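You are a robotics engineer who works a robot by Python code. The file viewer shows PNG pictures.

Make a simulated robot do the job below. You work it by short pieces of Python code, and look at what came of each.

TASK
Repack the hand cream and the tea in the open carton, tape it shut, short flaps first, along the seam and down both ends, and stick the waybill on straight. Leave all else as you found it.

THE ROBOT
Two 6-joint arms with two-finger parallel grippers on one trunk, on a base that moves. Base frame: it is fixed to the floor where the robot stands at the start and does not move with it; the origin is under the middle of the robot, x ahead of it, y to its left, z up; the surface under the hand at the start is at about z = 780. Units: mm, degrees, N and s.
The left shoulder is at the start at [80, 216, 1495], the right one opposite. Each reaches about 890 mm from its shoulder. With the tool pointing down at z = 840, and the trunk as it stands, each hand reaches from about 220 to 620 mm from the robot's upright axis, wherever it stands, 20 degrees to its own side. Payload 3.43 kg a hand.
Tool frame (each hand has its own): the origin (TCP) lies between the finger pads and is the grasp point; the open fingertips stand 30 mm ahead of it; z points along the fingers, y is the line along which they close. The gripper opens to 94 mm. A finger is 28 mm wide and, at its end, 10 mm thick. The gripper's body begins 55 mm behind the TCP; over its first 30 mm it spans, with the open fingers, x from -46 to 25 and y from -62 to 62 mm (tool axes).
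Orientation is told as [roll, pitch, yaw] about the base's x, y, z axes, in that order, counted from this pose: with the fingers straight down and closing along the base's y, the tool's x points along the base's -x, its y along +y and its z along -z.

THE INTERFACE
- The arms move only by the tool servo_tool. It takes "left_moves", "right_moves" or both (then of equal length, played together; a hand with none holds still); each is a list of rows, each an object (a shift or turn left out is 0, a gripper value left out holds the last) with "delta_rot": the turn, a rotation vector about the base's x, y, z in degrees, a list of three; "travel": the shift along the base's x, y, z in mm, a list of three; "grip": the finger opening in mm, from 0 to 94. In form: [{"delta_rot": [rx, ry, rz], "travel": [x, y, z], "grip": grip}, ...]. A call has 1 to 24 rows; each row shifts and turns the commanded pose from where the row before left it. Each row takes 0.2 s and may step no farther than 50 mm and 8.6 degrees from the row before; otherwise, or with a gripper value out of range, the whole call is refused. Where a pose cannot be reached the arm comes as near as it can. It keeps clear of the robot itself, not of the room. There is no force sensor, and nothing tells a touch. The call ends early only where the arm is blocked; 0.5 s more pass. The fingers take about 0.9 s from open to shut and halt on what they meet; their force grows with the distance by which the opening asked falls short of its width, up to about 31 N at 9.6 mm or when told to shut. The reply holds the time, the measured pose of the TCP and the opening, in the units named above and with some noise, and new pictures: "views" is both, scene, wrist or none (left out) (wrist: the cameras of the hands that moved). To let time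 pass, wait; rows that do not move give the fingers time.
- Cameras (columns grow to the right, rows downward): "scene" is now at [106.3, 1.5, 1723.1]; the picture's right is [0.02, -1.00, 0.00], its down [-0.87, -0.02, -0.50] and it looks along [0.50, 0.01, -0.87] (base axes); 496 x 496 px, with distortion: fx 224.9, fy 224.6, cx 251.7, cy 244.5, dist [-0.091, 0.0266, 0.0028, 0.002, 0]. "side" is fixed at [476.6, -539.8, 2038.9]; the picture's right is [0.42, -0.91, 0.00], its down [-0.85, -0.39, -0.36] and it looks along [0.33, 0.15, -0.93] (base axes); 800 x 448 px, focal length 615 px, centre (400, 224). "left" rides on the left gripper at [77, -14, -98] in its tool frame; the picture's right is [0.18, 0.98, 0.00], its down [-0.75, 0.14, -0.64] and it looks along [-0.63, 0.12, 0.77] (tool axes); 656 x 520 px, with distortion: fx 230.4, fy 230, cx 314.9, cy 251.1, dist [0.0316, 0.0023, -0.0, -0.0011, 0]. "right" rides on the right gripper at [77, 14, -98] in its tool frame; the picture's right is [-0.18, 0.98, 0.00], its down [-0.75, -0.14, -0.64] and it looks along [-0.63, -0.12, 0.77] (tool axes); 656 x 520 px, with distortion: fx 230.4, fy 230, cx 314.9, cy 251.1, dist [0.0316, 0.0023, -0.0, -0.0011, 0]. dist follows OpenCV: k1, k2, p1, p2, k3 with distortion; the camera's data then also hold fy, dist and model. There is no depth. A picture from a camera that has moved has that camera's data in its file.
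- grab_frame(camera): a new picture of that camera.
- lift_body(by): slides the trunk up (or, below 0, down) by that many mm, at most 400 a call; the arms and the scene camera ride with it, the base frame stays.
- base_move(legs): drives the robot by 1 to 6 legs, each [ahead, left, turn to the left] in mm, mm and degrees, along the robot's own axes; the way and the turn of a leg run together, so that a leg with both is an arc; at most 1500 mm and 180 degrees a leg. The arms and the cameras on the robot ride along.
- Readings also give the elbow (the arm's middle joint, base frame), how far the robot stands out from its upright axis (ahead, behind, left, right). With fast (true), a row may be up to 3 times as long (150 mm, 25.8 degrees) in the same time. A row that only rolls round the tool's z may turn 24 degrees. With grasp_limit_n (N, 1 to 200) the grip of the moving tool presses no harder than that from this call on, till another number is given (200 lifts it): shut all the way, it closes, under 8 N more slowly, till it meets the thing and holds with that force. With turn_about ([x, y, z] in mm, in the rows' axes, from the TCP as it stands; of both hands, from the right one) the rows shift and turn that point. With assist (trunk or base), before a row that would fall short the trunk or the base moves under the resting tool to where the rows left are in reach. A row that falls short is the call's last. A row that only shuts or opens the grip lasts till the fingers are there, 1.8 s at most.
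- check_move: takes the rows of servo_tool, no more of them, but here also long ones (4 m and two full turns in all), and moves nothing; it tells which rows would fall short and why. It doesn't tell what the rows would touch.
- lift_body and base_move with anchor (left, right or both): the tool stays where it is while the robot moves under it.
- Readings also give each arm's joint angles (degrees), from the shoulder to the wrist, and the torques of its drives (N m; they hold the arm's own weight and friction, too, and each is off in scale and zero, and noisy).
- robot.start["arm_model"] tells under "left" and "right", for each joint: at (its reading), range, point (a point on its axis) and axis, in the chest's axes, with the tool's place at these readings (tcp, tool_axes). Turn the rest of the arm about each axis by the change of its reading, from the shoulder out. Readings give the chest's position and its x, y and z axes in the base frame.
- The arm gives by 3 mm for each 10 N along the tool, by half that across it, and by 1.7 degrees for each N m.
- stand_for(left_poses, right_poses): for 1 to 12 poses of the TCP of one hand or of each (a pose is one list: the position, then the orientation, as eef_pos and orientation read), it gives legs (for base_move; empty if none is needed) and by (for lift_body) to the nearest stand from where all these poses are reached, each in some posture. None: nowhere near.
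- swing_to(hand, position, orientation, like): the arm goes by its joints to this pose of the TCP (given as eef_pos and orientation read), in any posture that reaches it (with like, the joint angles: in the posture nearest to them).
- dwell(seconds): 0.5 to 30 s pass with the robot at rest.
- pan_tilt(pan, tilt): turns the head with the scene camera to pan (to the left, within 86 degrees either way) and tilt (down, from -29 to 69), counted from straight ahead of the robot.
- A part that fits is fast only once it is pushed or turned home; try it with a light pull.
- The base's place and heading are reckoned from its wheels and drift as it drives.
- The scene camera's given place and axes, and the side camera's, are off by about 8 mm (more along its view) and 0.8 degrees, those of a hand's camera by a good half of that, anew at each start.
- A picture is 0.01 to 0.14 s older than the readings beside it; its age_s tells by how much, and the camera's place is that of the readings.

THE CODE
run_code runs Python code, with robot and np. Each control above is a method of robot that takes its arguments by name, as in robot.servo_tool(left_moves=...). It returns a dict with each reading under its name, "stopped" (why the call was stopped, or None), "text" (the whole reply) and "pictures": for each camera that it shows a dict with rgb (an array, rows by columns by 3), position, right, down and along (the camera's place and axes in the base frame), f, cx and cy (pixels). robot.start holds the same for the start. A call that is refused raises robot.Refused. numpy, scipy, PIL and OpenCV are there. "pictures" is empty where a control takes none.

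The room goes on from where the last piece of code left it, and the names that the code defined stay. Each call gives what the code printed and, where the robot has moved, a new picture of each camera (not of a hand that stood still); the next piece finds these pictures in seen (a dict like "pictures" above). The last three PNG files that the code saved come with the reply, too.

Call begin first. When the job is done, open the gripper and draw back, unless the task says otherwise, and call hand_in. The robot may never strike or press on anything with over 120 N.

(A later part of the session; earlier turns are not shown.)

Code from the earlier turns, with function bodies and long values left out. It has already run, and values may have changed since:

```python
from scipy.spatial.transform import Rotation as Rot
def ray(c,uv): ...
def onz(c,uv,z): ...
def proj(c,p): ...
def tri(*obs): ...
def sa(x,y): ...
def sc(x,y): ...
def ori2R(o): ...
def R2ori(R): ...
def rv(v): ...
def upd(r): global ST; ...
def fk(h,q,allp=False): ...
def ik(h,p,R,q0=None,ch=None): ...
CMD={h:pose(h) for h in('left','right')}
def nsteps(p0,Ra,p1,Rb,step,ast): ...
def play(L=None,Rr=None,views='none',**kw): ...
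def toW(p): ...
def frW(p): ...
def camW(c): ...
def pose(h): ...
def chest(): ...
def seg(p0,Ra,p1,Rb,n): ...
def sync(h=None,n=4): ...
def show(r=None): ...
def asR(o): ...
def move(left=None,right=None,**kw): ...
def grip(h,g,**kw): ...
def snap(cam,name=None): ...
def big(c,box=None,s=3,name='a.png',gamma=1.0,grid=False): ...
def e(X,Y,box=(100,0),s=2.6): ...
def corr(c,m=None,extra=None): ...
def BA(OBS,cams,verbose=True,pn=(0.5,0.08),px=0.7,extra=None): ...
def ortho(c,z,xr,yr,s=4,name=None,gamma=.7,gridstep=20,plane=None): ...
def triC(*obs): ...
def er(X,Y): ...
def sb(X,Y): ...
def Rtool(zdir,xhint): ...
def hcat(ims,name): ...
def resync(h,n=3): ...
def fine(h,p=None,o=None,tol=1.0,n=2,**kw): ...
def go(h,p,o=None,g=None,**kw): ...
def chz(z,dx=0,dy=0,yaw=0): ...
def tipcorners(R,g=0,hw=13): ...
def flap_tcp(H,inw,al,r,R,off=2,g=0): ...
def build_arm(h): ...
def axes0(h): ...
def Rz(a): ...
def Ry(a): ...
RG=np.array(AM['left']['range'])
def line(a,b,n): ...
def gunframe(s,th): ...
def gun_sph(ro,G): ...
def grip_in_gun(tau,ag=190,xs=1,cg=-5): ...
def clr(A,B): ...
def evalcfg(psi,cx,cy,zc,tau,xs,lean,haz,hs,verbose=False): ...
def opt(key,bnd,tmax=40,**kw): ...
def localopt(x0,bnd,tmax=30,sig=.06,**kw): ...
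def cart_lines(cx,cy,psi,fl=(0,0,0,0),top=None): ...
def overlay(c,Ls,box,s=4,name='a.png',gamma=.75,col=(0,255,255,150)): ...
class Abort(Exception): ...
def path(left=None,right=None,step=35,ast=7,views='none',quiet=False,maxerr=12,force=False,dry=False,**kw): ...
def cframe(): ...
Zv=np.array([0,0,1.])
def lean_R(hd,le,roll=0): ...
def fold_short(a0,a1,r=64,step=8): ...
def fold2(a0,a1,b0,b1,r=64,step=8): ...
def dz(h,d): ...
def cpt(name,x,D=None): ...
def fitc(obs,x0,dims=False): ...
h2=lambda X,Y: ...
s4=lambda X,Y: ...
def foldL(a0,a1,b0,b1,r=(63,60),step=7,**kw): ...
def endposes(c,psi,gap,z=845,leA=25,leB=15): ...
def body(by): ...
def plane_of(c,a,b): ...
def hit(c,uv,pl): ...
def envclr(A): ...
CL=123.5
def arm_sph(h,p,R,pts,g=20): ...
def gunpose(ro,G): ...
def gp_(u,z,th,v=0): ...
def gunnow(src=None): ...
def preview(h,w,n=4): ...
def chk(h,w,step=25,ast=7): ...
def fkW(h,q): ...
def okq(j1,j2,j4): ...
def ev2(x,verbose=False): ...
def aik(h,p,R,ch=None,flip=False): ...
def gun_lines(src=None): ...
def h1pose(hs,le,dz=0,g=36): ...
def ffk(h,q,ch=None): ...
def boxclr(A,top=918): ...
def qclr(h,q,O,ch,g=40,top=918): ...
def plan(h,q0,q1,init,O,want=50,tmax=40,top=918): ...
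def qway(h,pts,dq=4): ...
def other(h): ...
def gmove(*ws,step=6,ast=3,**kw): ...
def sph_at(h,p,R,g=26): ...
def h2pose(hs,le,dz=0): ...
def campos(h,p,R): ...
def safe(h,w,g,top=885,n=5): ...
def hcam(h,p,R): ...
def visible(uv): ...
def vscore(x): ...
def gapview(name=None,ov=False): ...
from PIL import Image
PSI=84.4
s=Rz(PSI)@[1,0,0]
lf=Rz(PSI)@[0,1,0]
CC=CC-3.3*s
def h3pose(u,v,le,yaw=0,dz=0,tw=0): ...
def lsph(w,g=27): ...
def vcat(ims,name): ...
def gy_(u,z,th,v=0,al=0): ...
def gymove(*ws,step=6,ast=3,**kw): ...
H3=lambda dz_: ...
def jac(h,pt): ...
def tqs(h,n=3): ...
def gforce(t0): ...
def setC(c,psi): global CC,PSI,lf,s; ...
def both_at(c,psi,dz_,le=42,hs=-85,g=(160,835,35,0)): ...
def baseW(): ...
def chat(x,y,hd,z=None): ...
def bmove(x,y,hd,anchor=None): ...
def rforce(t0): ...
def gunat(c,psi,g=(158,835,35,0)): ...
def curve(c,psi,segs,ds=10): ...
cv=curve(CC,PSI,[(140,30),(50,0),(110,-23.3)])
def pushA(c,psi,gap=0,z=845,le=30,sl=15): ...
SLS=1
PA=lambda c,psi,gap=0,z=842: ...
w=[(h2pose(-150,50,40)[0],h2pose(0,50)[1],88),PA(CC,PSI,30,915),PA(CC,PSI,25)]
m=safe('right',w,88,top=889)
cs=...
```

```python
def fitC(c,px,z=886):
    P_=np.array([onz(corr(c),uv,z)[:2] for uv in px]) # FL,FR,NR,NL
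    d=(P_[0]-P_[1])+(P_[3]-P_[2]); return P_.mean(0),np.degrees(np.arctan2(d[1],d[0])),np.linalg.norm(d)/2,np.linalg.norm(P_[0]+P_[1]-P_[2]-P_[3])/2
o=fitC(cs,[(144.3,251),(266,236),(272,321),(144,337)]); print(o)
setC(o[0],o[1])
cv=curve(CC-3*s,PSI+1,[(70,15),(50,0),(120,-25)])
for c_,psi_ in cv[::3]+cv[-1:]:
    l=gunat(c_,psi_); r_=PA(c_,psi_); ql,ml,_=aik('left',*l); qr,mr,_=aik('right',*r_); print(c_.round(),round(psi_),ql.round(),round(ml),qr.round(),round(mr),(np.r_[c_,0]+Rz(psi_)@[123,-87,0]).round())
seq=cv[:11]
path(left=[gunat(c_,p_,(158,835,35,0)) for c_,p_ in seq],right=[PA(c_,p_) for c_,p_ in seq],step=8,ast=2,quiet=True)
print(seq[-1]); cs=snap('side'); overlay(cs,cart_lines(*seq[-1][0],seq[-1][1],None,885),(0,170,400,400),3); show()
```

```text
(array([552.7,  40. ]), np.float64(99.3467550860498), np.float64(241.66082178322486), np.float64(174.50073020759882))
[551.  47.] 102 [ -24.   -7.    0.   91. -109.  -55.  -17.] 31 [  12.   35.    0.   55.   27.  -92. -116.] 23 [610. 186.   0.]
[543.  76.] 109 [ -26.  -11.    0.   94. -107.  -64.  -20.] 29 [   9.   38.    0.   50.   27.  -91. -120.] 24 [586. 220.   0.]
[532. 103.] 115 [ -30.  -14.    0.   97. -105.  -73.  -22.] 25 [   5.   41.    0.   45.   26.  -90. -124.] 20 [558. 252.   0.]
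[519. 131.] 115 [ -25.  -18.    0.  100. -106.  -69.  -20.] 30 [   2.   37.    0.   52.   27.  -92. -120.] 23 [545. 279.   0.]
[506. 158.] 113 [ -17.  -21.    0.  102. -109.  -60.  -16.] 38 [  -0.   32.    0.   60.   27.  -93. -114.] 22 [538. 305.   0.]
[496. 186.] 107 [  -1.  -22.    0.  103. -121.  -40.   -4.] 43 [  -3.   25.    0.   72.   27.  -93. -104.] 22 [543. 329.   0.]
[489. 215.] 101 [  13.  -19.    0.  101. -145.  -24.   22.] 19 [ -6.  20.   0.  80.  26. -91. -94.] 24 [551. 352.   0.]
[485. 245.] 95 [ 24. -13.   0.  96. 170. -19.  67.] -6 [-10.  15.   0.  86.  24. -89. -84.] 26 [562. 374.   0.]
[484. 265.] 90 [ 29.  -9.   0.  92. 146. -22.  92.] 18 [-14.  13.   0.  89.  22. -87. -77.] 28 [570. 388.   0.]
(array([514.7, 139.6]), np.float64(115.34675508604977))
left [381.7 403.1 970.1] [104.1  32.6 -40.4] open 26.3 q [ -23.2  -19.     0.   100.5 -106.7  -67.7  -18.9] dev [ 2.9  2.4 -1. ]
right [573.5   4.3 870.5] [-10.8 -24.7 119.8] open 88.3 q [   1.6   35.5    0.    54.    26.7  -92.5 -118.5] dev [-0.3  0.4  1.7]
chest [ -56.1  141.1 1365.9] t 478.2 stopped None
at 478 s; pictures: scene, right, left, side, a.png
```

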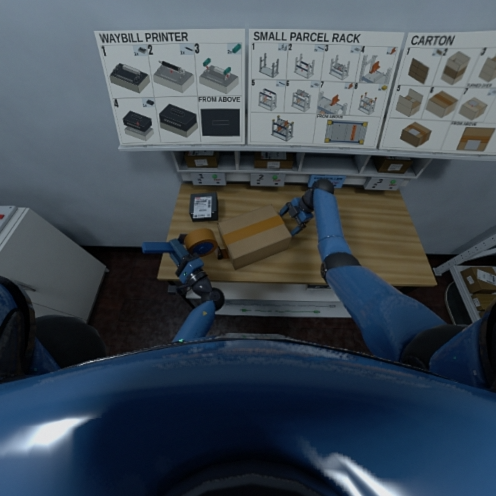

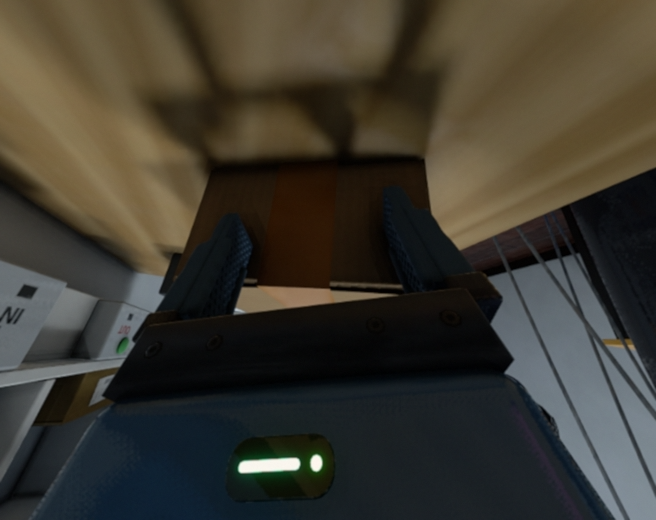

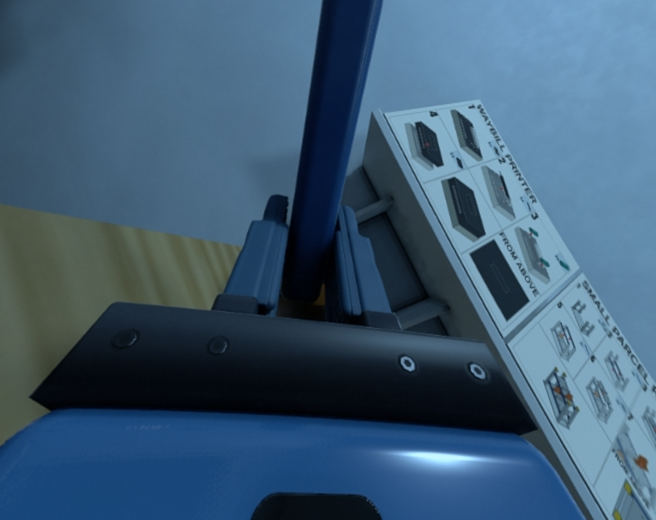

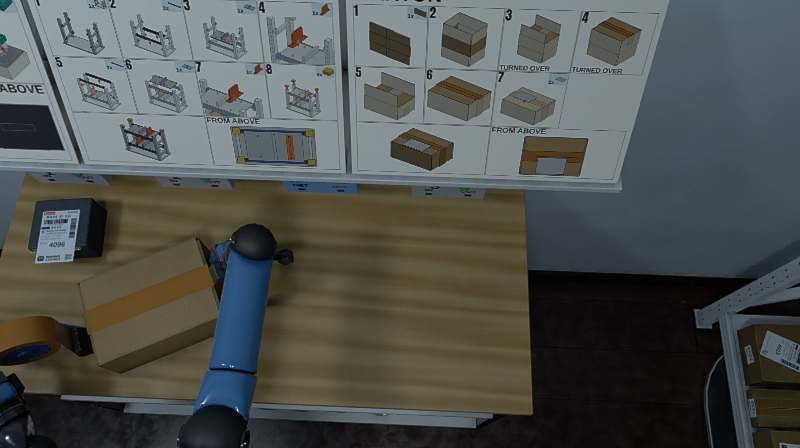

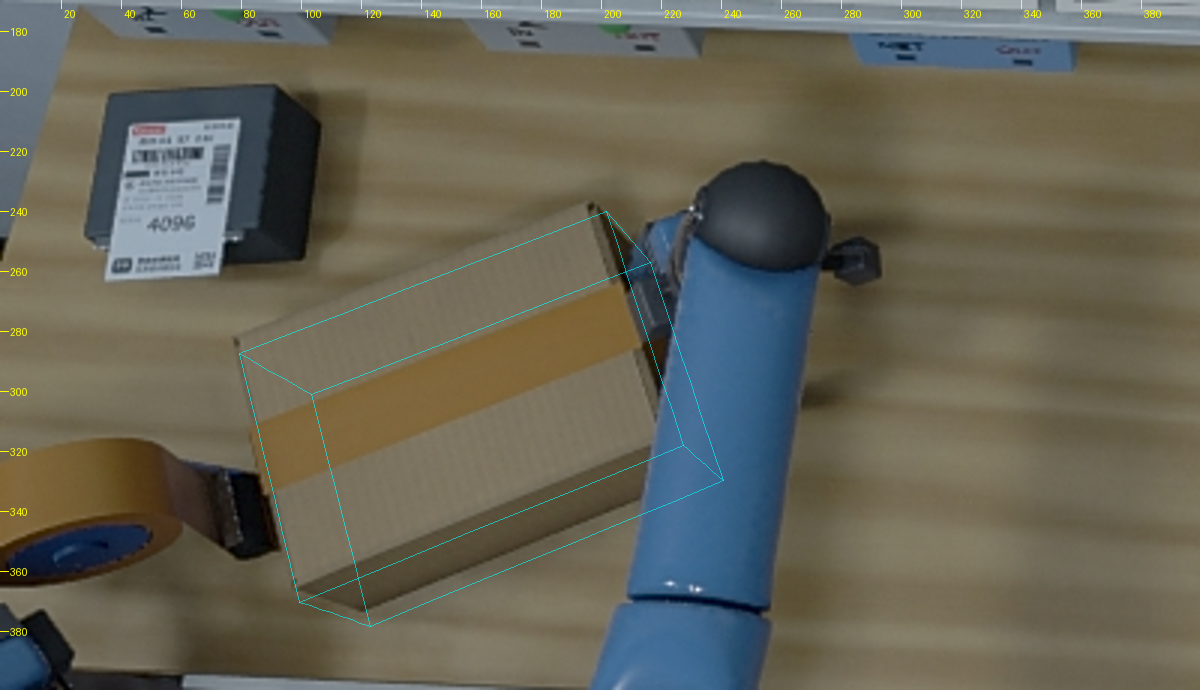

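```python
setC(seq[-1][0]+[3,3],114.8)
cv=curve(CC-3*s,PSI,[(30,0),(120,-25),(20,0)])
b=(-55,300,0)
for c_,psi_ in [(CC[:2],PSI)]+cv[::3]+cv[-1:]:
    l=gunat(c_,psi_); r_=PA(c_,psi_); ql,ml,_=aik('left',*l,chat(*b)); qr,mr,_=aik('right',*r_,chat(*b)); print(c_.round(),round(psi_),ql.round(),round(ml),qr.round(),round(mr),(np.r_[c_,0]+Rz(psi_)@[123,-87,0]).round())
print(RG)
```

```text
[518. 143.] 115 [ -49.   -4.    0.   88. -102.  -92.  -27.] 6 [  17.   42.    0.   41.   25.  -94. -135.] 16 [545. 291.   0.]
[515. 149.] 115 [ -49.   -6.    0.   89. -102.  -92.  -27.] 6 [  16.   41.    0.   44.   25.  -95. -134.] 19 [542. 297.   0.]
[502. 176.] 113 [ -45.  -11.    0.   94. -102.  -86.  -26.] 10 [  15.   34.    0.   56.   26.  -98. -128.] 17 [535. 323.   0.]
[492. 205.] 106 [ -35.  -16.    0.   98. -105.  -70.  -21.] 20 [  13.   26.    0.   70.   27.  -99. -118.] 16 [541. 347.   0.]
[485. 234.] 100 [ -21.  -18.    0.  100. -112.  -51.  -13.] 34 [  11.   19.    0.   80.   27.  -99. -109.] 16 [549. 370.   0.]
[482. 263.] 94 [  -7.  -17.    0.   99. -125.  -34.    1.] 39 [  8.  14.   0.  88.  27. -97. -99.] 18 [560. 392.   0.]
[481. 293.] 90 [   4.  -15.    0.   97. -146.  -23.   22.] 18 [  3.  10.   0.  93.  26. -94. -92.] 21 [568. 416.   0.]
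[481. 303.] 90 [   6.  -15.    0.   97. -151.  -22.   27.] 13 [  2.  10.   0.  93.  25. -94. -90.] 21 [568. 426.   0.]
[[ -55.  107.]
 [ -66.  124.]
 [   0.    0.]
 [   2.  147.]
 [-164.  164.]
 [-115.  115.]
 [-172.  172.]]
at 478 s; pictures: none, as the robot has not moved
```

```python
p,R=CMD['right']; path(right=[(p-6*s,R)],step=6,quiet=True)
bmove(-55,240,0,'both')
seq=cv[:11]
path(left=[gunat(c_,p_,(160,835,35,-3)) for c_,p_ in seq],right=[PA(c_,p_) for c_,p_ in seq],step=8,ast=2,quiet=True)
print(seq[-1]); cs=snap('side'); overlay(cs,cart_lines(*seq[-1][0],seq[-1][1],None,885),(0,190,300,420),3.5); show()
```

```text
base [-54.4 238.5   0. ] None [('left', array([ 2.3,  1.8, -1.1])), ('right', array([-0. , -0.4,  0. ]))]
(array([483.8, 243.6]), 98.13333333333337)
left [432.9 535.  971. ] [104.2  32.8 -57.6] open 26.3 q [  -1.2  -19.1    0.   100.9 -127.8  -32.6    3.2] dev [-1.1 -0.6 -0.1]
right [500.6  96.4 870.3] [-11.2 -24.4 103.1] open 88.3 q [  2.2  16.1   0.   85.3  26.2 -95.5 -98.9] dev [ 0.5 -0.   1.5]
chest [ -54.1  240.2 1364.9] t 486.4 stopped None
at 486 s; pictures: scene, right, left, side, a.png
```

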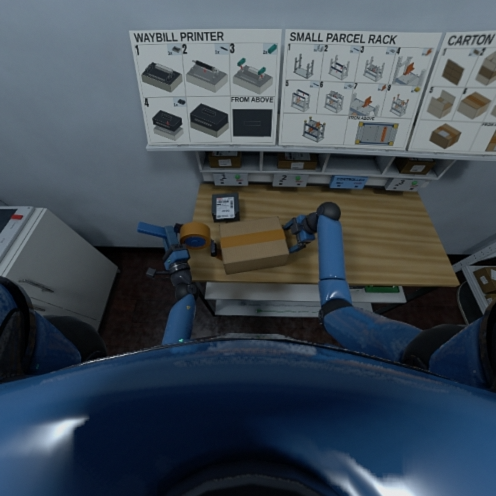

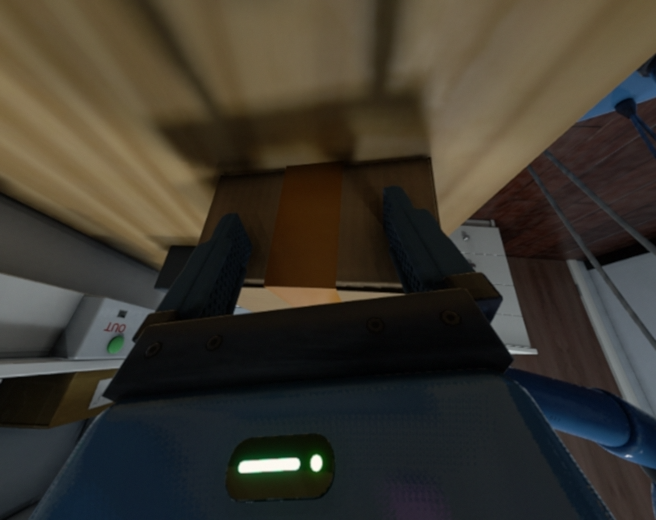

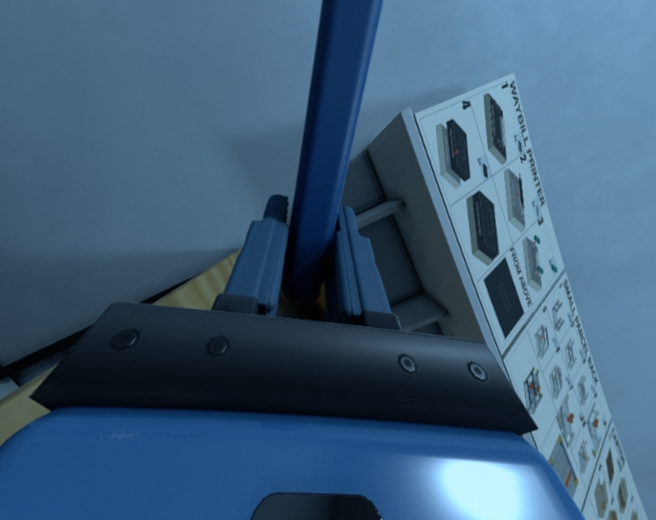

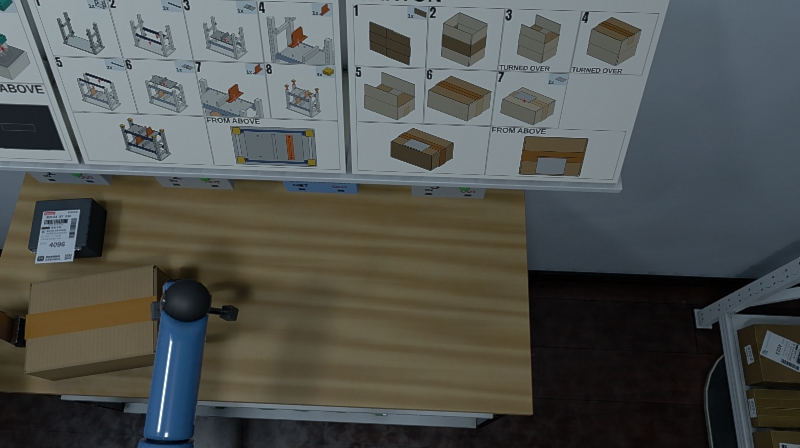

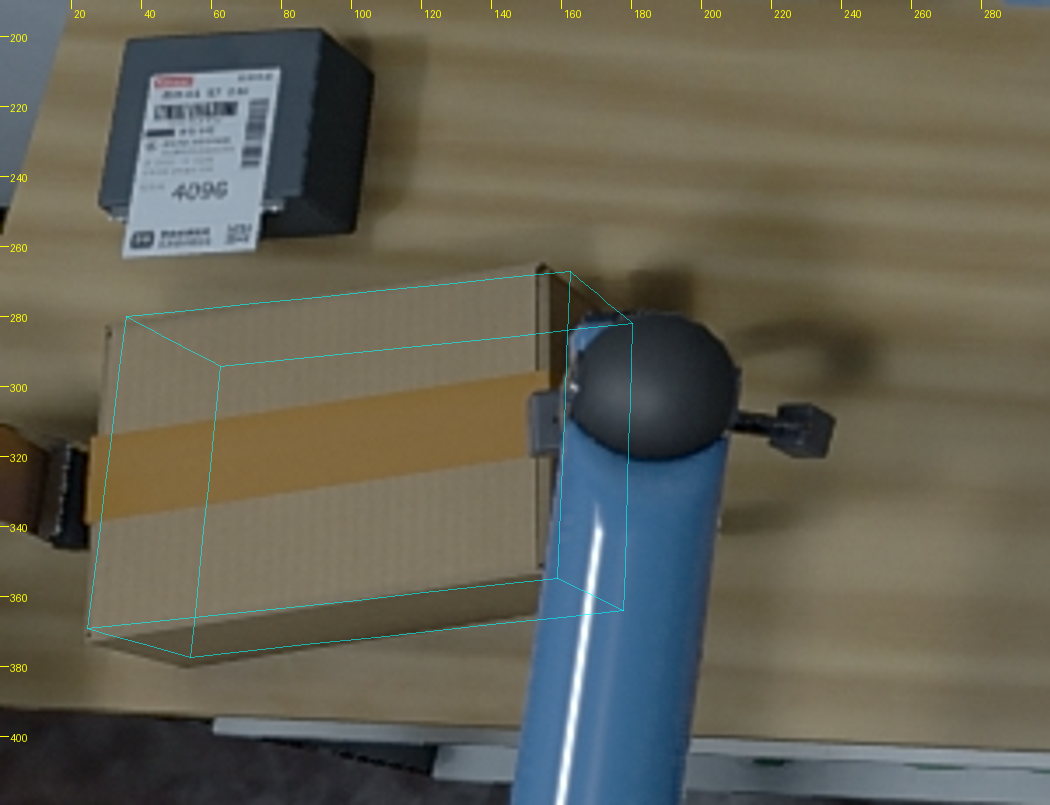

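```python
setC(seq[-1][0],98.1)
cv=curve(CC,PSI,[(50,-9),(90,0)])
b=(-55,390,0)
for c_,psi_ in [(CC[:2],PSI)]+cv[::4]+cv[-1:]:
    l=gunat(c_,psi_); r_=PA(c_,psi_); ql,ml,_=aik('left',*l,chat(*b)); qr,mr,_=aik('right',*r_,chat(*b)); print(c_.round(),round(psi_),ql.round(),round(ml),qr.round(),round(mr))
p,R=CMD['right']; path(right=[(p-6*s,R)],step=6,quiet=True)
bmove(*b,'both')
seq=cv[:13]
path(left=[gunat(c_,p_,(162,835,35,0)) for c_,p_ in seq],right=[PA(c_,p_) for c_,p_ in seq],step=9,ast=2,quiet=True)
print(seq[-1]); cs=snap('side'); overlay(cs,cart_lines(*seq[-1][0],seq[-1][1],None,885),(0,190,300,420),3.5); show()
c2=snap('scene'); overlay(c2,cart_lines(*seq[-1][0],seq[-1][1],None,885),(140,170,340,310),5,'b.png')
```

```text
[484. 244.] 98 [ -35.  -12.    0.   95. -107.  -62.  -19.] 20 [  20.   21.    0.   77.   27. -101. -116.] 14
[483. 253.] 96 [ -31.  -13.    0.   96. -109.  -57.  -17.] 24 [  19.   19.    0.   80.   27. -101. -113.] 14
[481. 293.] 89 [ -16.  -13.    0.   96. -121.  -36.   -4.] 39 [  15.   12.    0.   90.   27.  -99. -102.] 16
[481. 333.] 89 [  -7.  -14.    0.   97. -130.  -29.    5.] 34 [ 10.  11.   0.  92.  26. -97. -97.] 18
[482. 373.] 89 [   2.  -14.    0.   97. -144.  -23.   20.] 20 [  5.  10.   0.  93.  26. -95. -92.] 20
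[482. 383.] 89 [   4.  -14.    0.   97. -148.  -22.   25.] 16 [  3.  10.   0.  93.  25. -94. -91.] 21
base [-54.9 394.7   0.1] None [('left', array([ 0.5, -1.4,  1.1])), ('right', array([ 3. , -0.2,  0.7]))]
(array([481.9, 373.4]), 89.10000000000001)
left [476.3 671.8 970. ] [103.6  32.8 -67.1] open 26.3 q [   2.5  -14.5    0.    97.5 -144.9  -22.6   20.8] dev [ 0.7  0.1 -1.1]
right [473.3 226.6 870.8] [-11.  -24.4  93.9] open 88.3 q [  5.    9.8   0.   93.7  25.6 -95.  -92.4] dev [-1.5  1.1  2. ]
chest [ -54.1  391.1 1365.2] t 496.7 stopped None
at 497 s; pictures: scene, right, left, side, a.png, b.png
```

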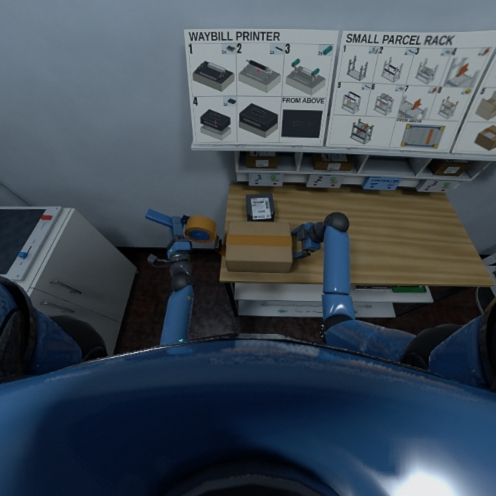

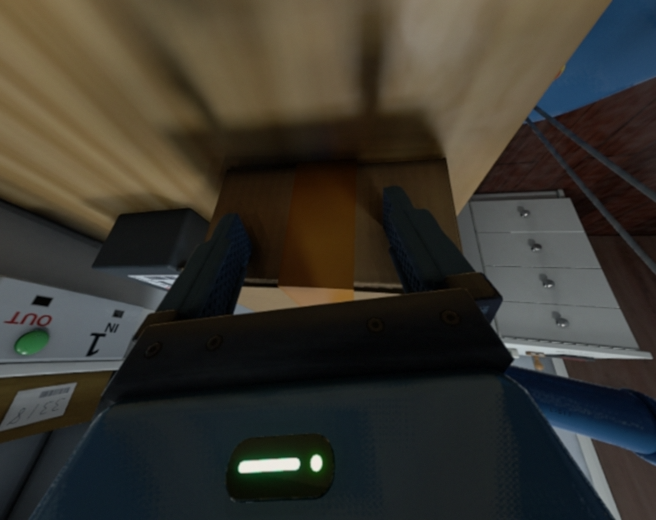

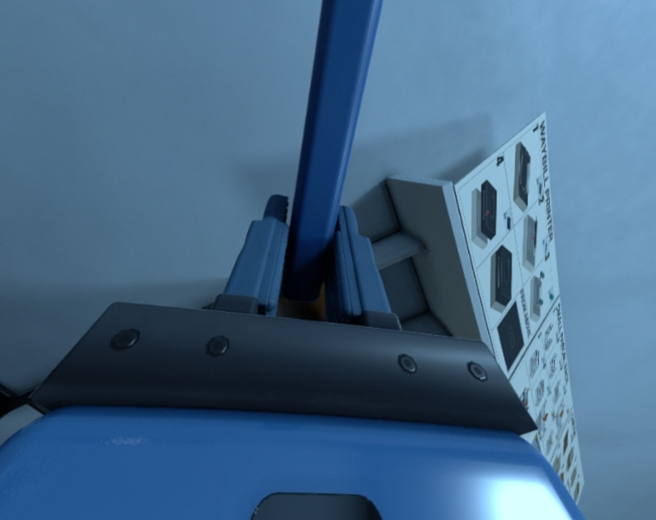

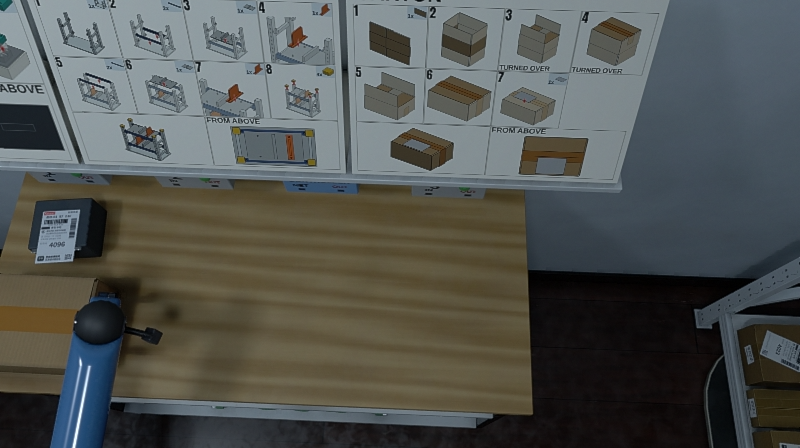

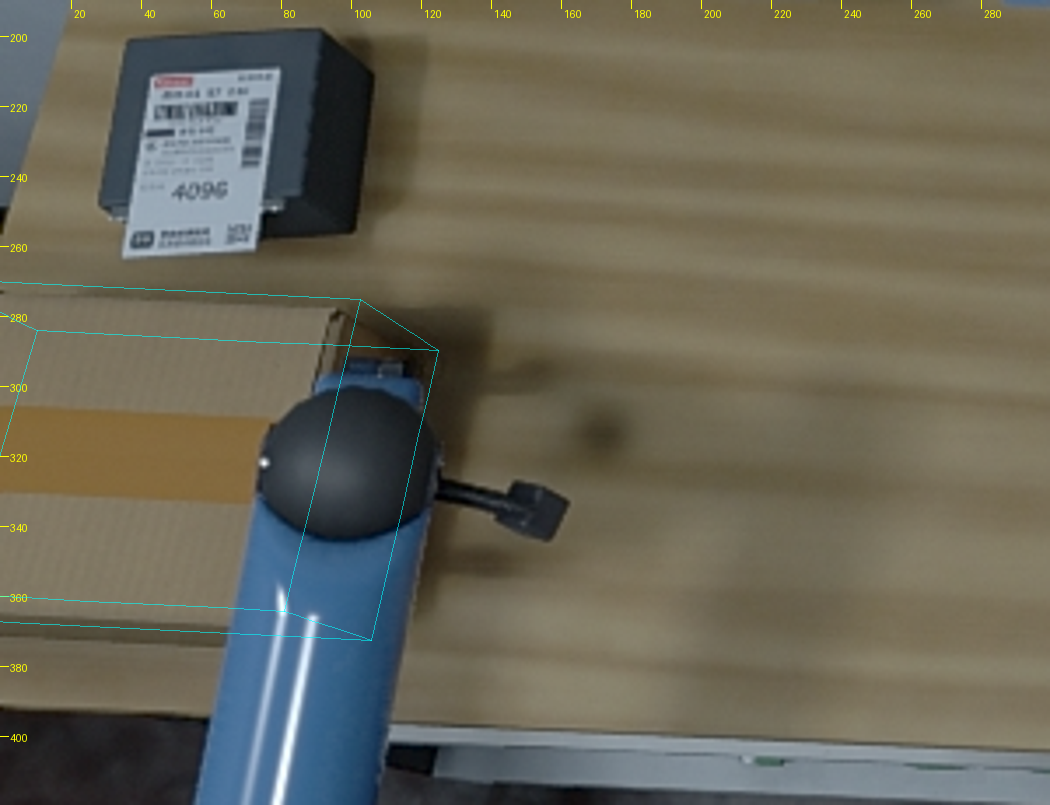

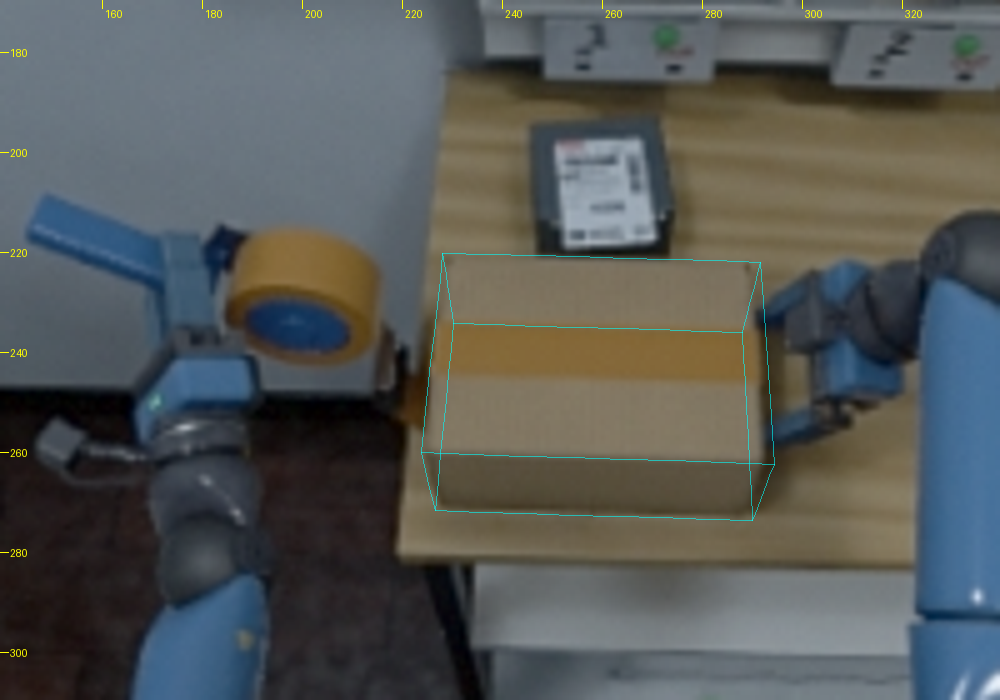

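```python
setC(seq[-1][0],89.5)
cF=CC[:2]+70*s[:2]
for by,bz in((520,1365),(570,1365),(600,1365),(570,1300),(600,1300)):
    C_=chat(-55,by,0,bz); out=[]
    for g in((160,835,35,0),(135,800,25,0),(135,765,20,0),(120,745,15,0),(120,745,30,0),(100,745,10,0)):
        q,m,_=aik('left',*gunat(cF,90,g),C_); out.append((round(m),round(q[5])))
    print(by,bz,out,'now',round(aik('left',*gunat(CC,90),C_)[1]),round(aik('right',*PA(CC,90),C_)[1]),round(aik('right',*PA(cF,90),C_)[1]))
```

```text
520 1365 [(41, -34), (38, -40), (32, -44), (32, -49), (33, -50), (34, -51)] now 29 14 17
570 1365 [(33, -42), (31, -48), (32, -51), (31, -55), (27, -57), (28, -58)] now 20 13 15
600 1365 [(27, -47), (26, -53), (27, -56), (25, -60), (22, -61), (23, -62)] now 16 13 14
570 1300 [(33, -39), (31, -44), (32, -45), (31, -49), (27, -50), (28, -52)] now 20 4 5
600 1300 [(27, -44), (26, -49), (27, -50), (25, -54), (22, -55), (23, -56)] now 16 3 4
at 497 s; pictures: none, as the robot has not moved
```

```python
p,R=CMD['right']; path(right=[(p-6*s,R)],step=6,quiet=True)
bmove(-55,520,0,'both')
seq=curve(CC,PSI,[(68,0)])
path(left=[gunat(c_,p_,(162,835,35,2)) for c_,p_ in seq],right=[PA(c_,p_) for c_,p_ in seq],step=7,ast=2,quiet=True)
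setC(seq[-1][0]+[-4,4],89.7)
path(right=[PA(CC,PSI,25)],step=8,quiet=True)
c2=snap('scene'); overlay(c2,cart_lines(CC[0],CC[1],PSI,None,885),(150,170,350,310),5,'b.png'); show()
```

```text
base [-51.5 509.9  -0.1] None [('left', array([ 0.4, -5.4, -1.4])), ('right', array([-1.6, -6.7,  1.2]))]
left [472.  739.7 972.5] [104.   32.7 -66.4] open 26.3 q [  -9.5  -14.4    0.    97.5 -126.3  -31.5    1.7] dev [-0.   0.   1.4]
right [474.3 274.2 868.3] [-10.9 -24.4  94.4] open 88.3 q [  14.6   11.8    0.    90.8   26.8  -98.5 -101.6] dev [ 1.5  1.7 -0.5]
chest [ -51.9  512.2 1365.6] t 505.1 stopped None
at 505 s; pictures: scene, right, left, side, b.png
```

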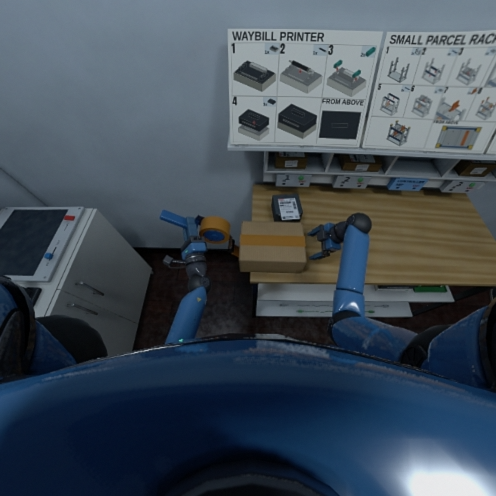

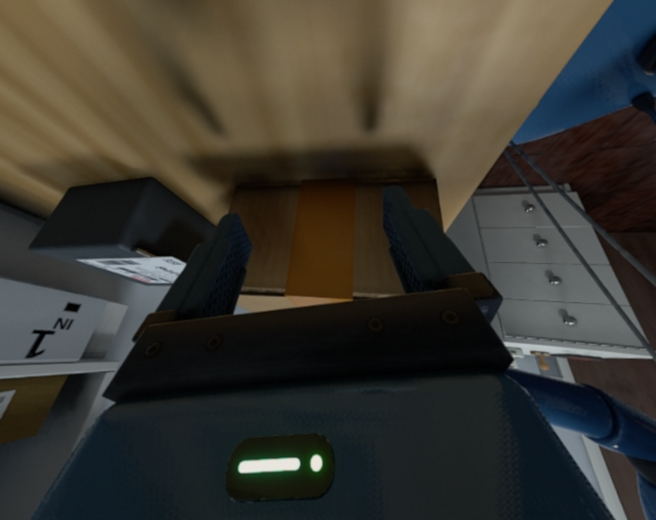

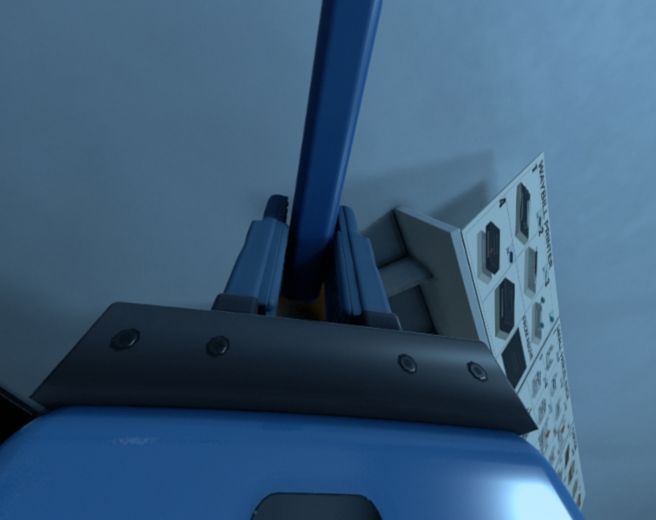

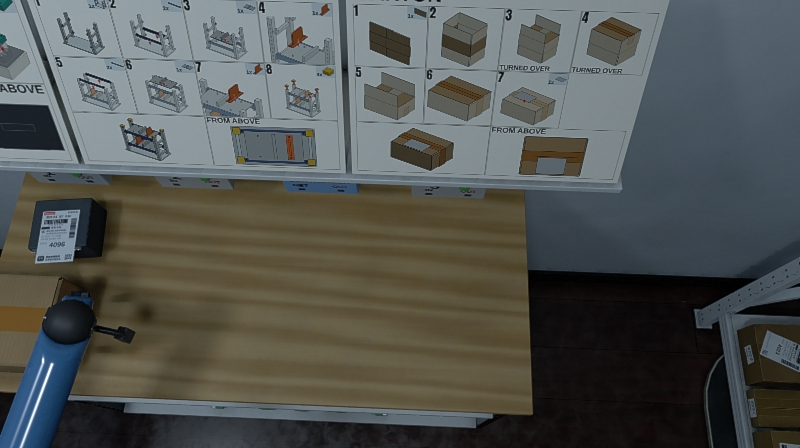

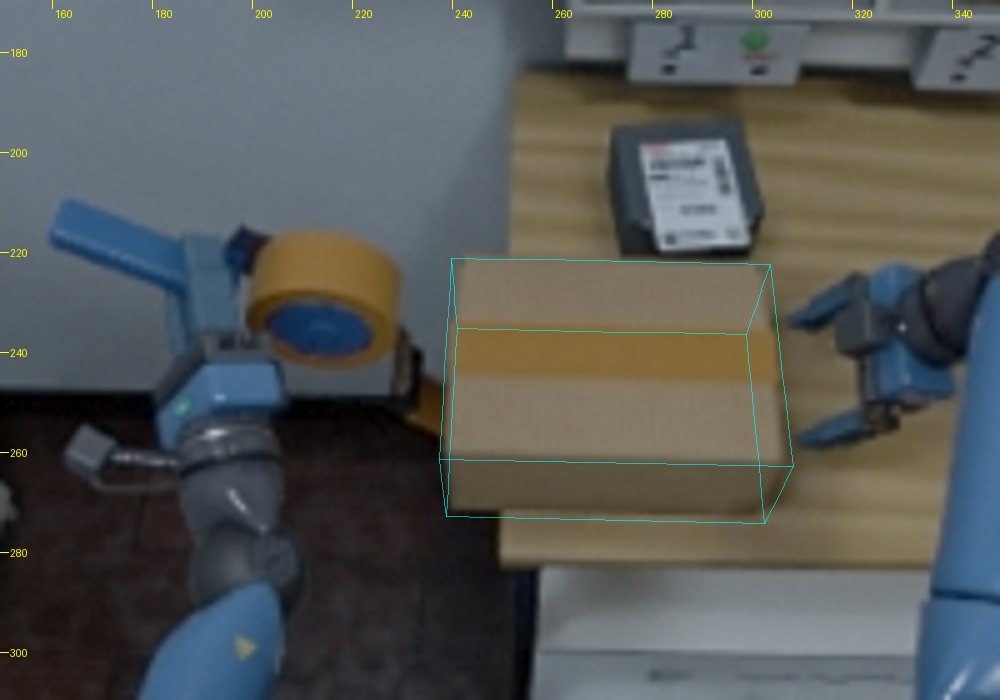

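```python
Rv=ori2R([69.6,-23,-60.3]); print(Rv.round(2))
Lcut=[lsph(gp_(*g)) for g in((160,835,35,0),(120,745,15,0),(120,745,35,0))]
for hd_,pit,v_,z_ in((18,20,290,800),(18,10,290,800),(25,15,280,800),(10,20,270,830),(10,25,250,830),(20,30,260,830)):
    zt=Rz(hd_)@[np.cos(np.radians(pit)),0,-np.sin(np.radians(pit))]; R=Rtool(zt,Rz(hd_)@[0,1,-.35]); cam=CC+128*s+v_*lf+z_*Zv; p=cam-R@[77,14,-98]
    q,m,pts=aik('right',p,R); A=arm_sph('right',p,R,pts,0)
    dT=np.linalg.norm(np.maximum(np.c_[344-A[:,0],A[:,1]-530,A[:,2]-782.5],0),axis=1)-A[:,3]
    print(hd_,pit,v_,z_,p.round(),q.round(),round(m),'arm',[round(clr(A[3:],L_[0][3:])) for L_ in Lcut],'table',round(dT.min()),'carton',round(boxclr(A[9:],889)))
```

```text
[[-0.5  0.1  0.9]
 [ 0.8  0.5  0.3]
 [-0.4  0.9 -0.3]]
18 20 290 800 [304. 531. 777.] [-62. -18.   0.  84. -87. -41. 176.] -7 arm [123, 62, 53] table 11 carton 58
18 10 290 800 [307. 532. 795.] [ -63.  -17.    0.   80. -103.  -46. -171.] -8 arm [123, 62, 54] table 9 carton 56
25 15 280 800 [320. 546. 786.] [ -56.  -17.    0.   82. -104.  -30. -174.] -2 arm [115, 59, 49] table 8 carton 43
10 20 270 830 [317. 515. 807.] [-62. -19.   0.  91. -79. -49. 169.] -7 arm [98, 48, 31] table 5 carton 44
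10 25 250 830 [334. 514. 798.] [-56. -17.   0.  91. -71. -44. 160.] -1 arm [93, 44, 24] table -12 carton 27
20 30 260 830 [330. 532. 789.] [-52. -18.   0.  93. -58. -33. 144.] 3 arm [96, 47, 27] table -9 carton 33
at 505 s; pictures: none, as the robot has not moved
```

```python
def vpose(hd_,pit,v_,z_,u_=128):
    zt=Rz(hd_)@[np.cos(np.radians(pit)),0,-np.sin(np.radians(pit))]; R=Rtool(zt,Rz(hd_)@[0,1,-.35]); cam=CC+u_*s+v_*lf+z_*Zv; return cam-R@[77,14,-98],R
def tclr(A): return (np.linalg.norm(np.maximum(np.c_[344-A[:,0],A[:,1]-530,A[:,2]-782.5],0),axis=1)-A[:,3]).min()
for bx,by in((-55,600),(-110,560),(-110,600),(-150,580)):
    C_=chat(bx,by,0); Ls_=[];ms=[]
    for g in((160,835,35,0),(120,745,15,0),(120,745,35,0)):
        p,R=gp_(*g); q,m,pts=aik('left',p,R,C_); Ls_.append(arm_sph('left',p,R,pts,27)); ms.append(round(m))
    for vp in((22,25,295,815),(25,25,280,825)):
        p,R=vpose(*vp); q,m,pts=aik('right',p,R,C_); A=arm_sph('right',p,R,pts,0)
        print(bx,by,vp,ms,q.round(),round(m),[round(clr(A[3:],L_[3:])) for L_ in Ls_],round(tclr(A)),round(boxclr(A[9:],889)),'h3',round(aik('right',*h3pose(20,66,45,15),C_)[1]))
```

```text
-55 600 (22, 25, 295, 815) [28, 25, 21] [-39. -29.   0.  95. -82. -16. 161.] 11 [114, 71, 55] 19 63 h3 23
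-55 600 (25, 25, 280, 825) [28, 25, 21] [-33. -28.   0.  97. -61.  -9. 137.] 22 [104, 64, 46] 9 47 h3 23
-110 560 (22, 25, 295, 815) [39, 26, 32] [-38. -19.   0.  90. -68. -16. 146.] 17 [114, 65, 52] 19 63 h3 31
-110 560 (25, 25, 280, 825) [39, 26, 32] [-34. -18.   0.  91. -47. -11. 123.] 21 [104, 58, 41] 9 47 h3 31
-110 600 (22, 25, 295, 815) [32, 22, 26] [-28. -23.   0.  92. -52.  -7. 127.] 27 [114, 69, 55] 19 63 h3 30
-110 600 (25, 25, 280, 825) [32, 22, 26] [-24. -21.   0.  93.   4.  -7.  68.] 31 [104, 62, 44] 9 47 h3 30
-150 580 (22, 25, 295, 815) [37, 12, 25] [-28. -16.   0.  87. -40.  -8. 115.] 27 [114, 67, 53] 19 63 h3 36
-150 580 (25, 25, 280, 825) [37, 12, 25] [-25. -14.   0.  88.   1.  -8.  71.] 30 [104, 59, 41] 9 47 h3 36
at 505 s; pictures: none, as the robot has not moved
```

```python
p,R=CMD['right']; path(right=[(p+[0,-10,70],R,0)],step=20)
bmove(-100,560,0,'both')
vp=vpose(20,28,295,825); print(aik('right',*vp)[:2])
def rint(Ra,Rb,k): return rv(Rot.from_matrix(Rb@Ra.T).as_rotvec(degrees=True)*k)@Ra
R0_=CMD['right'][1]
w=[(np.array([400,320,960.]),rint(R0_,vp[1],.45)),(np.array([320,440,930.]),vp[1]),(vp[0]+[-5,0,45],vp[1]),vp]
for k in range(1,5): safe('right',w[:k],0,top=889)
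print(chk('right',w)['text'][:300]); p,R=vp; q,m,pts=aik('right',p,R); print(tclr(arm_sph('right',p,R,pts,0)))
```

```text
base [-104.2  562.7   -0.2] None [('left', array([0.7, 0. , 1.2])), ('right', array([ 1.9,  2.5, -1.6]))]
(array([-40.6, -21.4,   0. ,  93.9, -57.6, -21.7, 138.5]), np.float64(14.35416043816516))
clear: arm,env,carton,table,joint*5,sing [259.3 172.2  36.3 130.9  39.3 258.6]
clear: arm,env,carton,table,joint*5,sing [156.6 172.2  33.9 120.1  39.3  74.2]
clear: arm,env,carton,table,joint*5,sing [ 89.8 172.2  33.9  22.3  39.3  47. ]
clear: arm,env,carton,table,joint*5,sing [ 89.8 172.2  33.9 -22.7  39.3  35.1]
every row is in reach
20.24864919206749
at 509 s; pictures: scene, right, side
```

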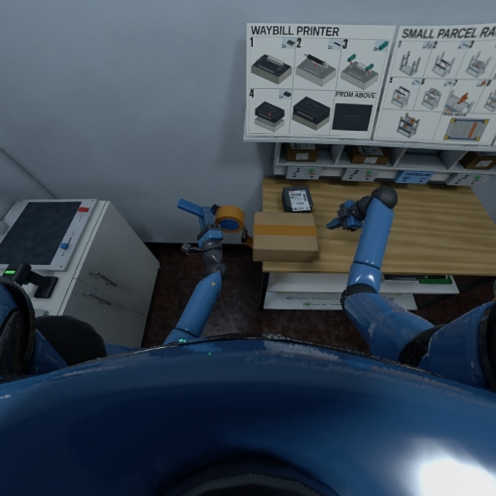

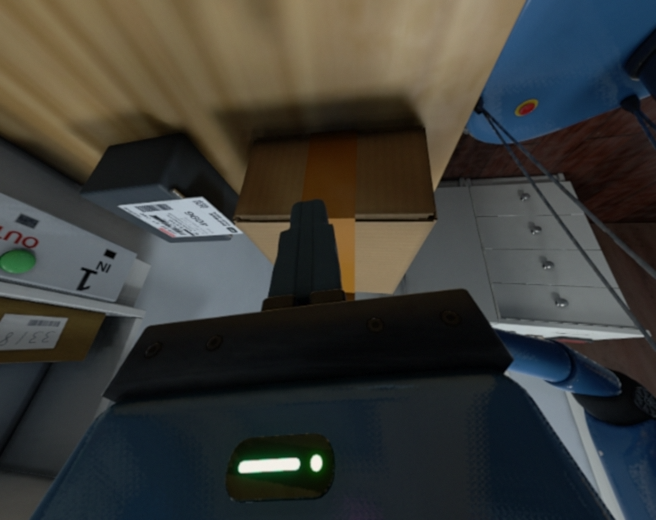

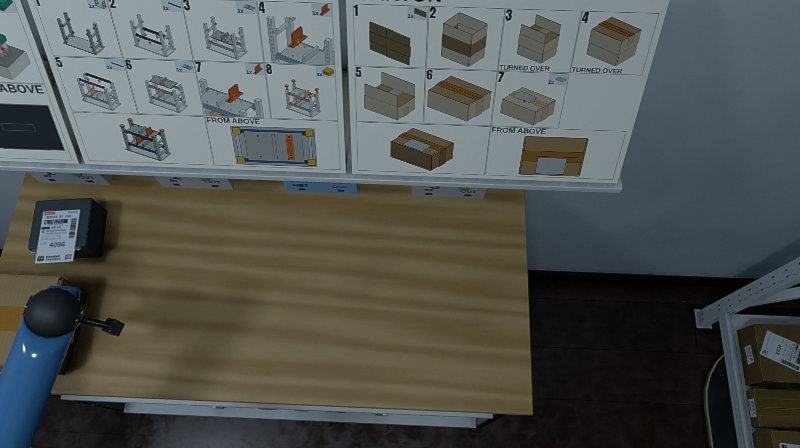

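```python
path(right=w[:3],step=25,ast=7); show()
def gv(name=None,sc=5,zr=(725,885),ur=(60,200)):
    cr=snap('right')
    im=ortho(cr,0,zr,(-ur[1],-ur[0]),sc,None,.55,10,plane=lambda X,Y: CC+np.outer(X,Zv)-np.outer(Y,s)+24*lf)
    im=im.transpose(Image.FLIP_LEFT_RIGHT) if False else im
    if name: im.save(name)
    return im
gv('g.png'); cr=snap('right'); big(cr,None,2,'r.png',.7,True)
```

```text
left [472.7 740.2 972.4] [104.   32.7 -66.4] open 26.3 q [ -17.1   -5.3    0.    89.2 -118.6  -37.4   -6.6] dev [-0.1  0.5  0.1]
right [290.3 533.5 832.4] [ 60.8 -15.4 -61.8] open 0.0 q [-41.6 -24.7   0.  104.7 -45.7 -27.4 125.7] dev [-0.9  0.5  0.1]
chest [-100.4  560.9 1365.5] t 514.6 stopped None
at 515 s; pictures: scene, right, side, g.png, r.png
```

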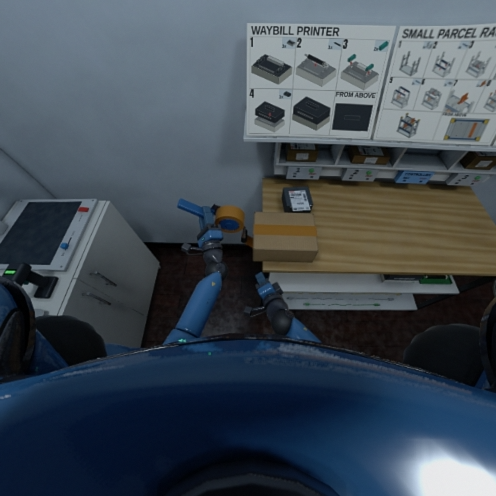

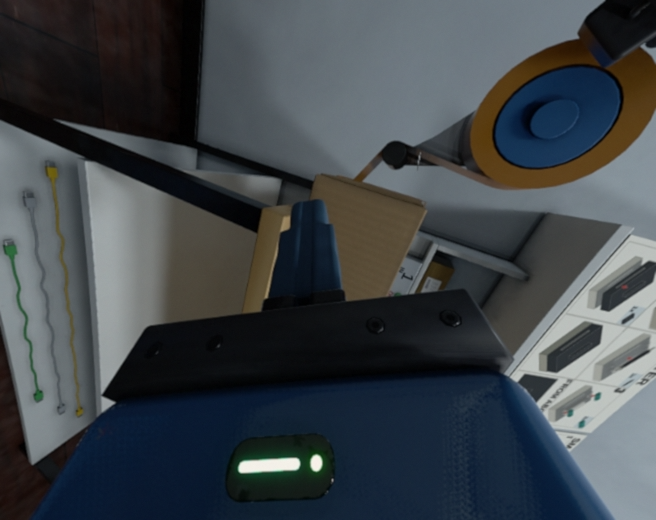

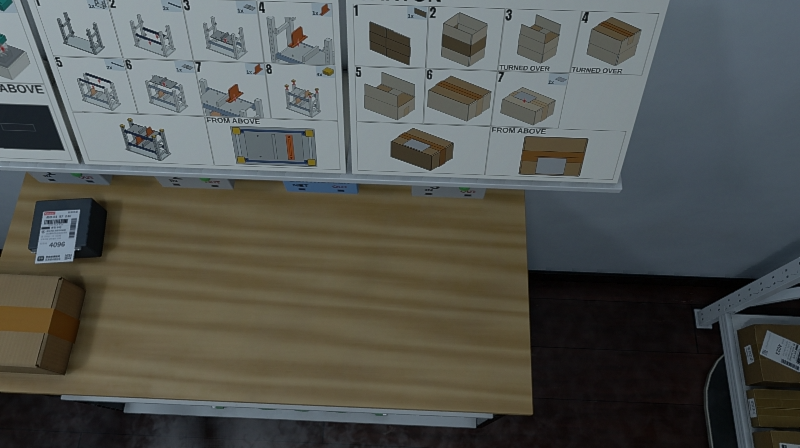

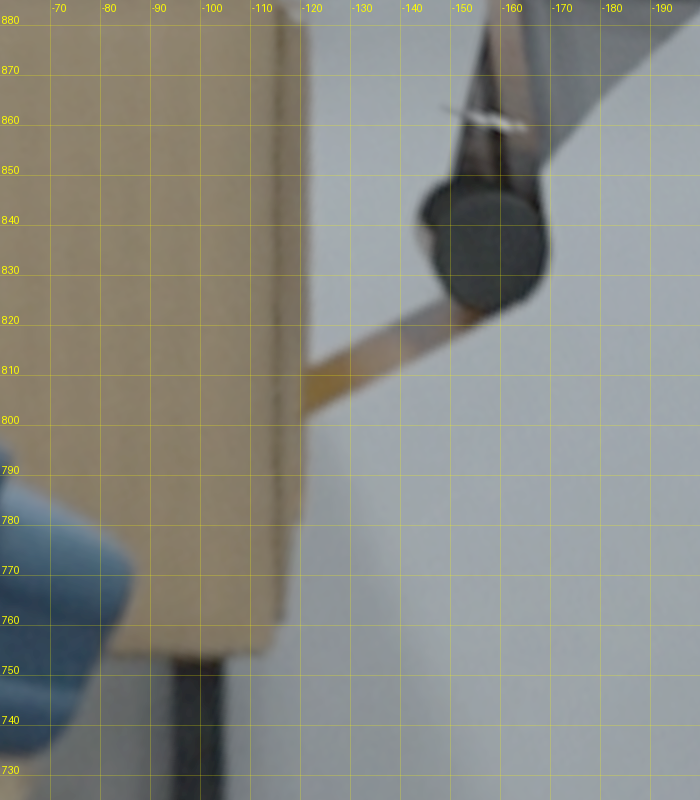

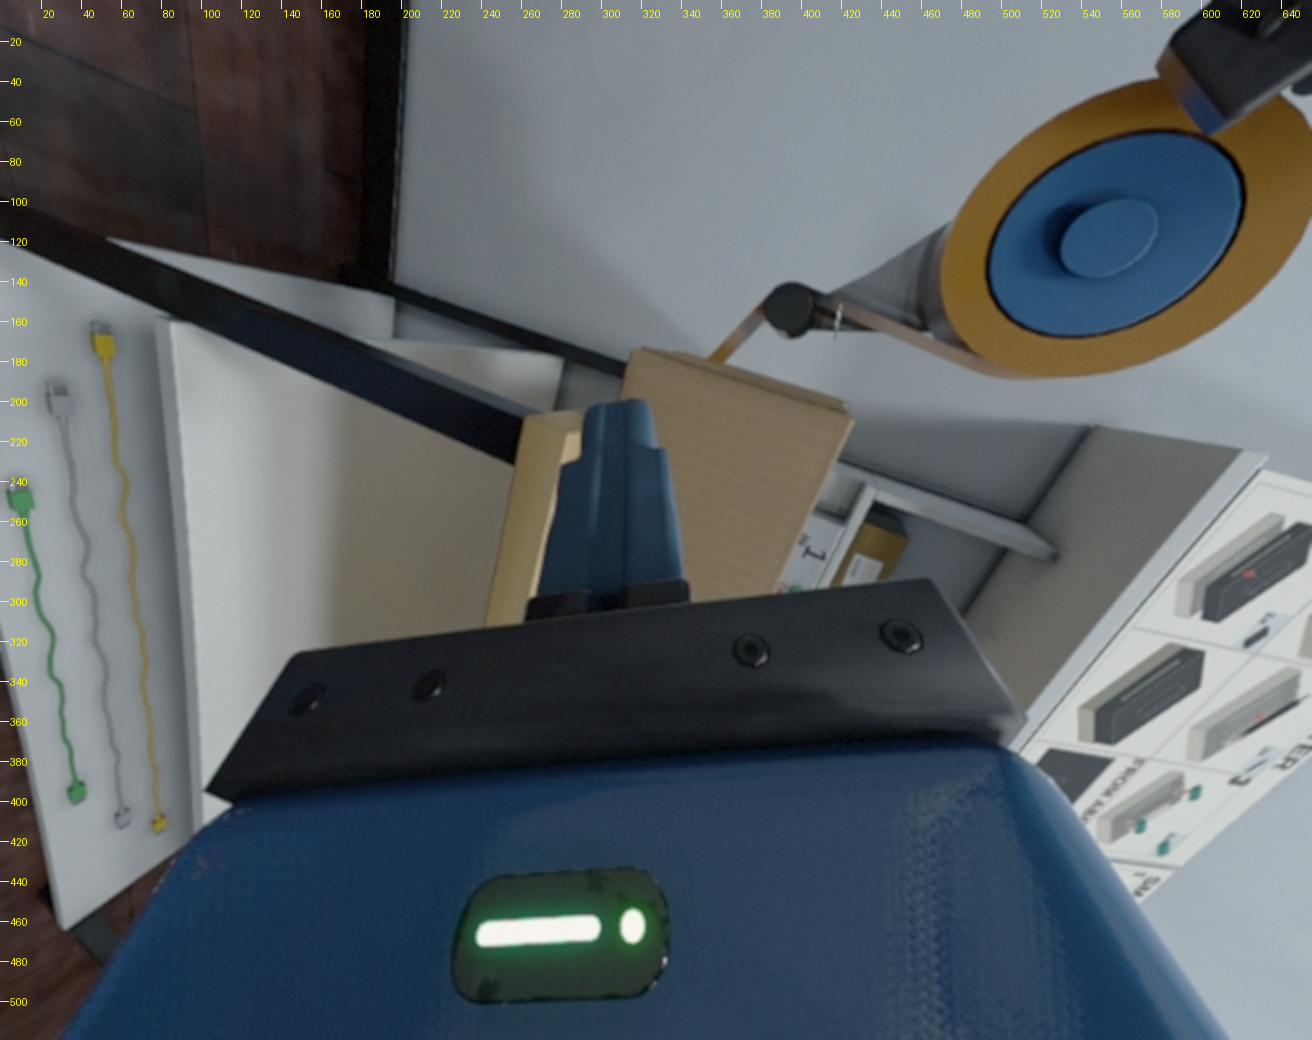

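```python
setC(CC-3*s,PSI); print(gunnow())
vp=vpose(20,26,305,783,127); q,m,pts=aik('right',*vp); A=arm_sph('right',*vp,pts,0); print(vp[0],q.round(),m,tclr(A)); print(chk('right',[vp])['text'][:100])
if m>5 and tclr(A)>12:
    path(right=[vp],step=15)
    gmove((150,810,28,0),(142,790,25,0),step=6)
    gv('g.png'); cr=snap('right'); big(cr,(200,80,560,280),3.5,'r.png',.7,True)
```

```text
[161.7  -3.2 836.2  35.    0.   -0.2]
[287.5 529.6 748.8] [-42. -20.   0.  84. -86. -20. 168.] 4.115984496265639 27.669170170022213
every row is in reach
at 515 s; pictures: scene, side
```

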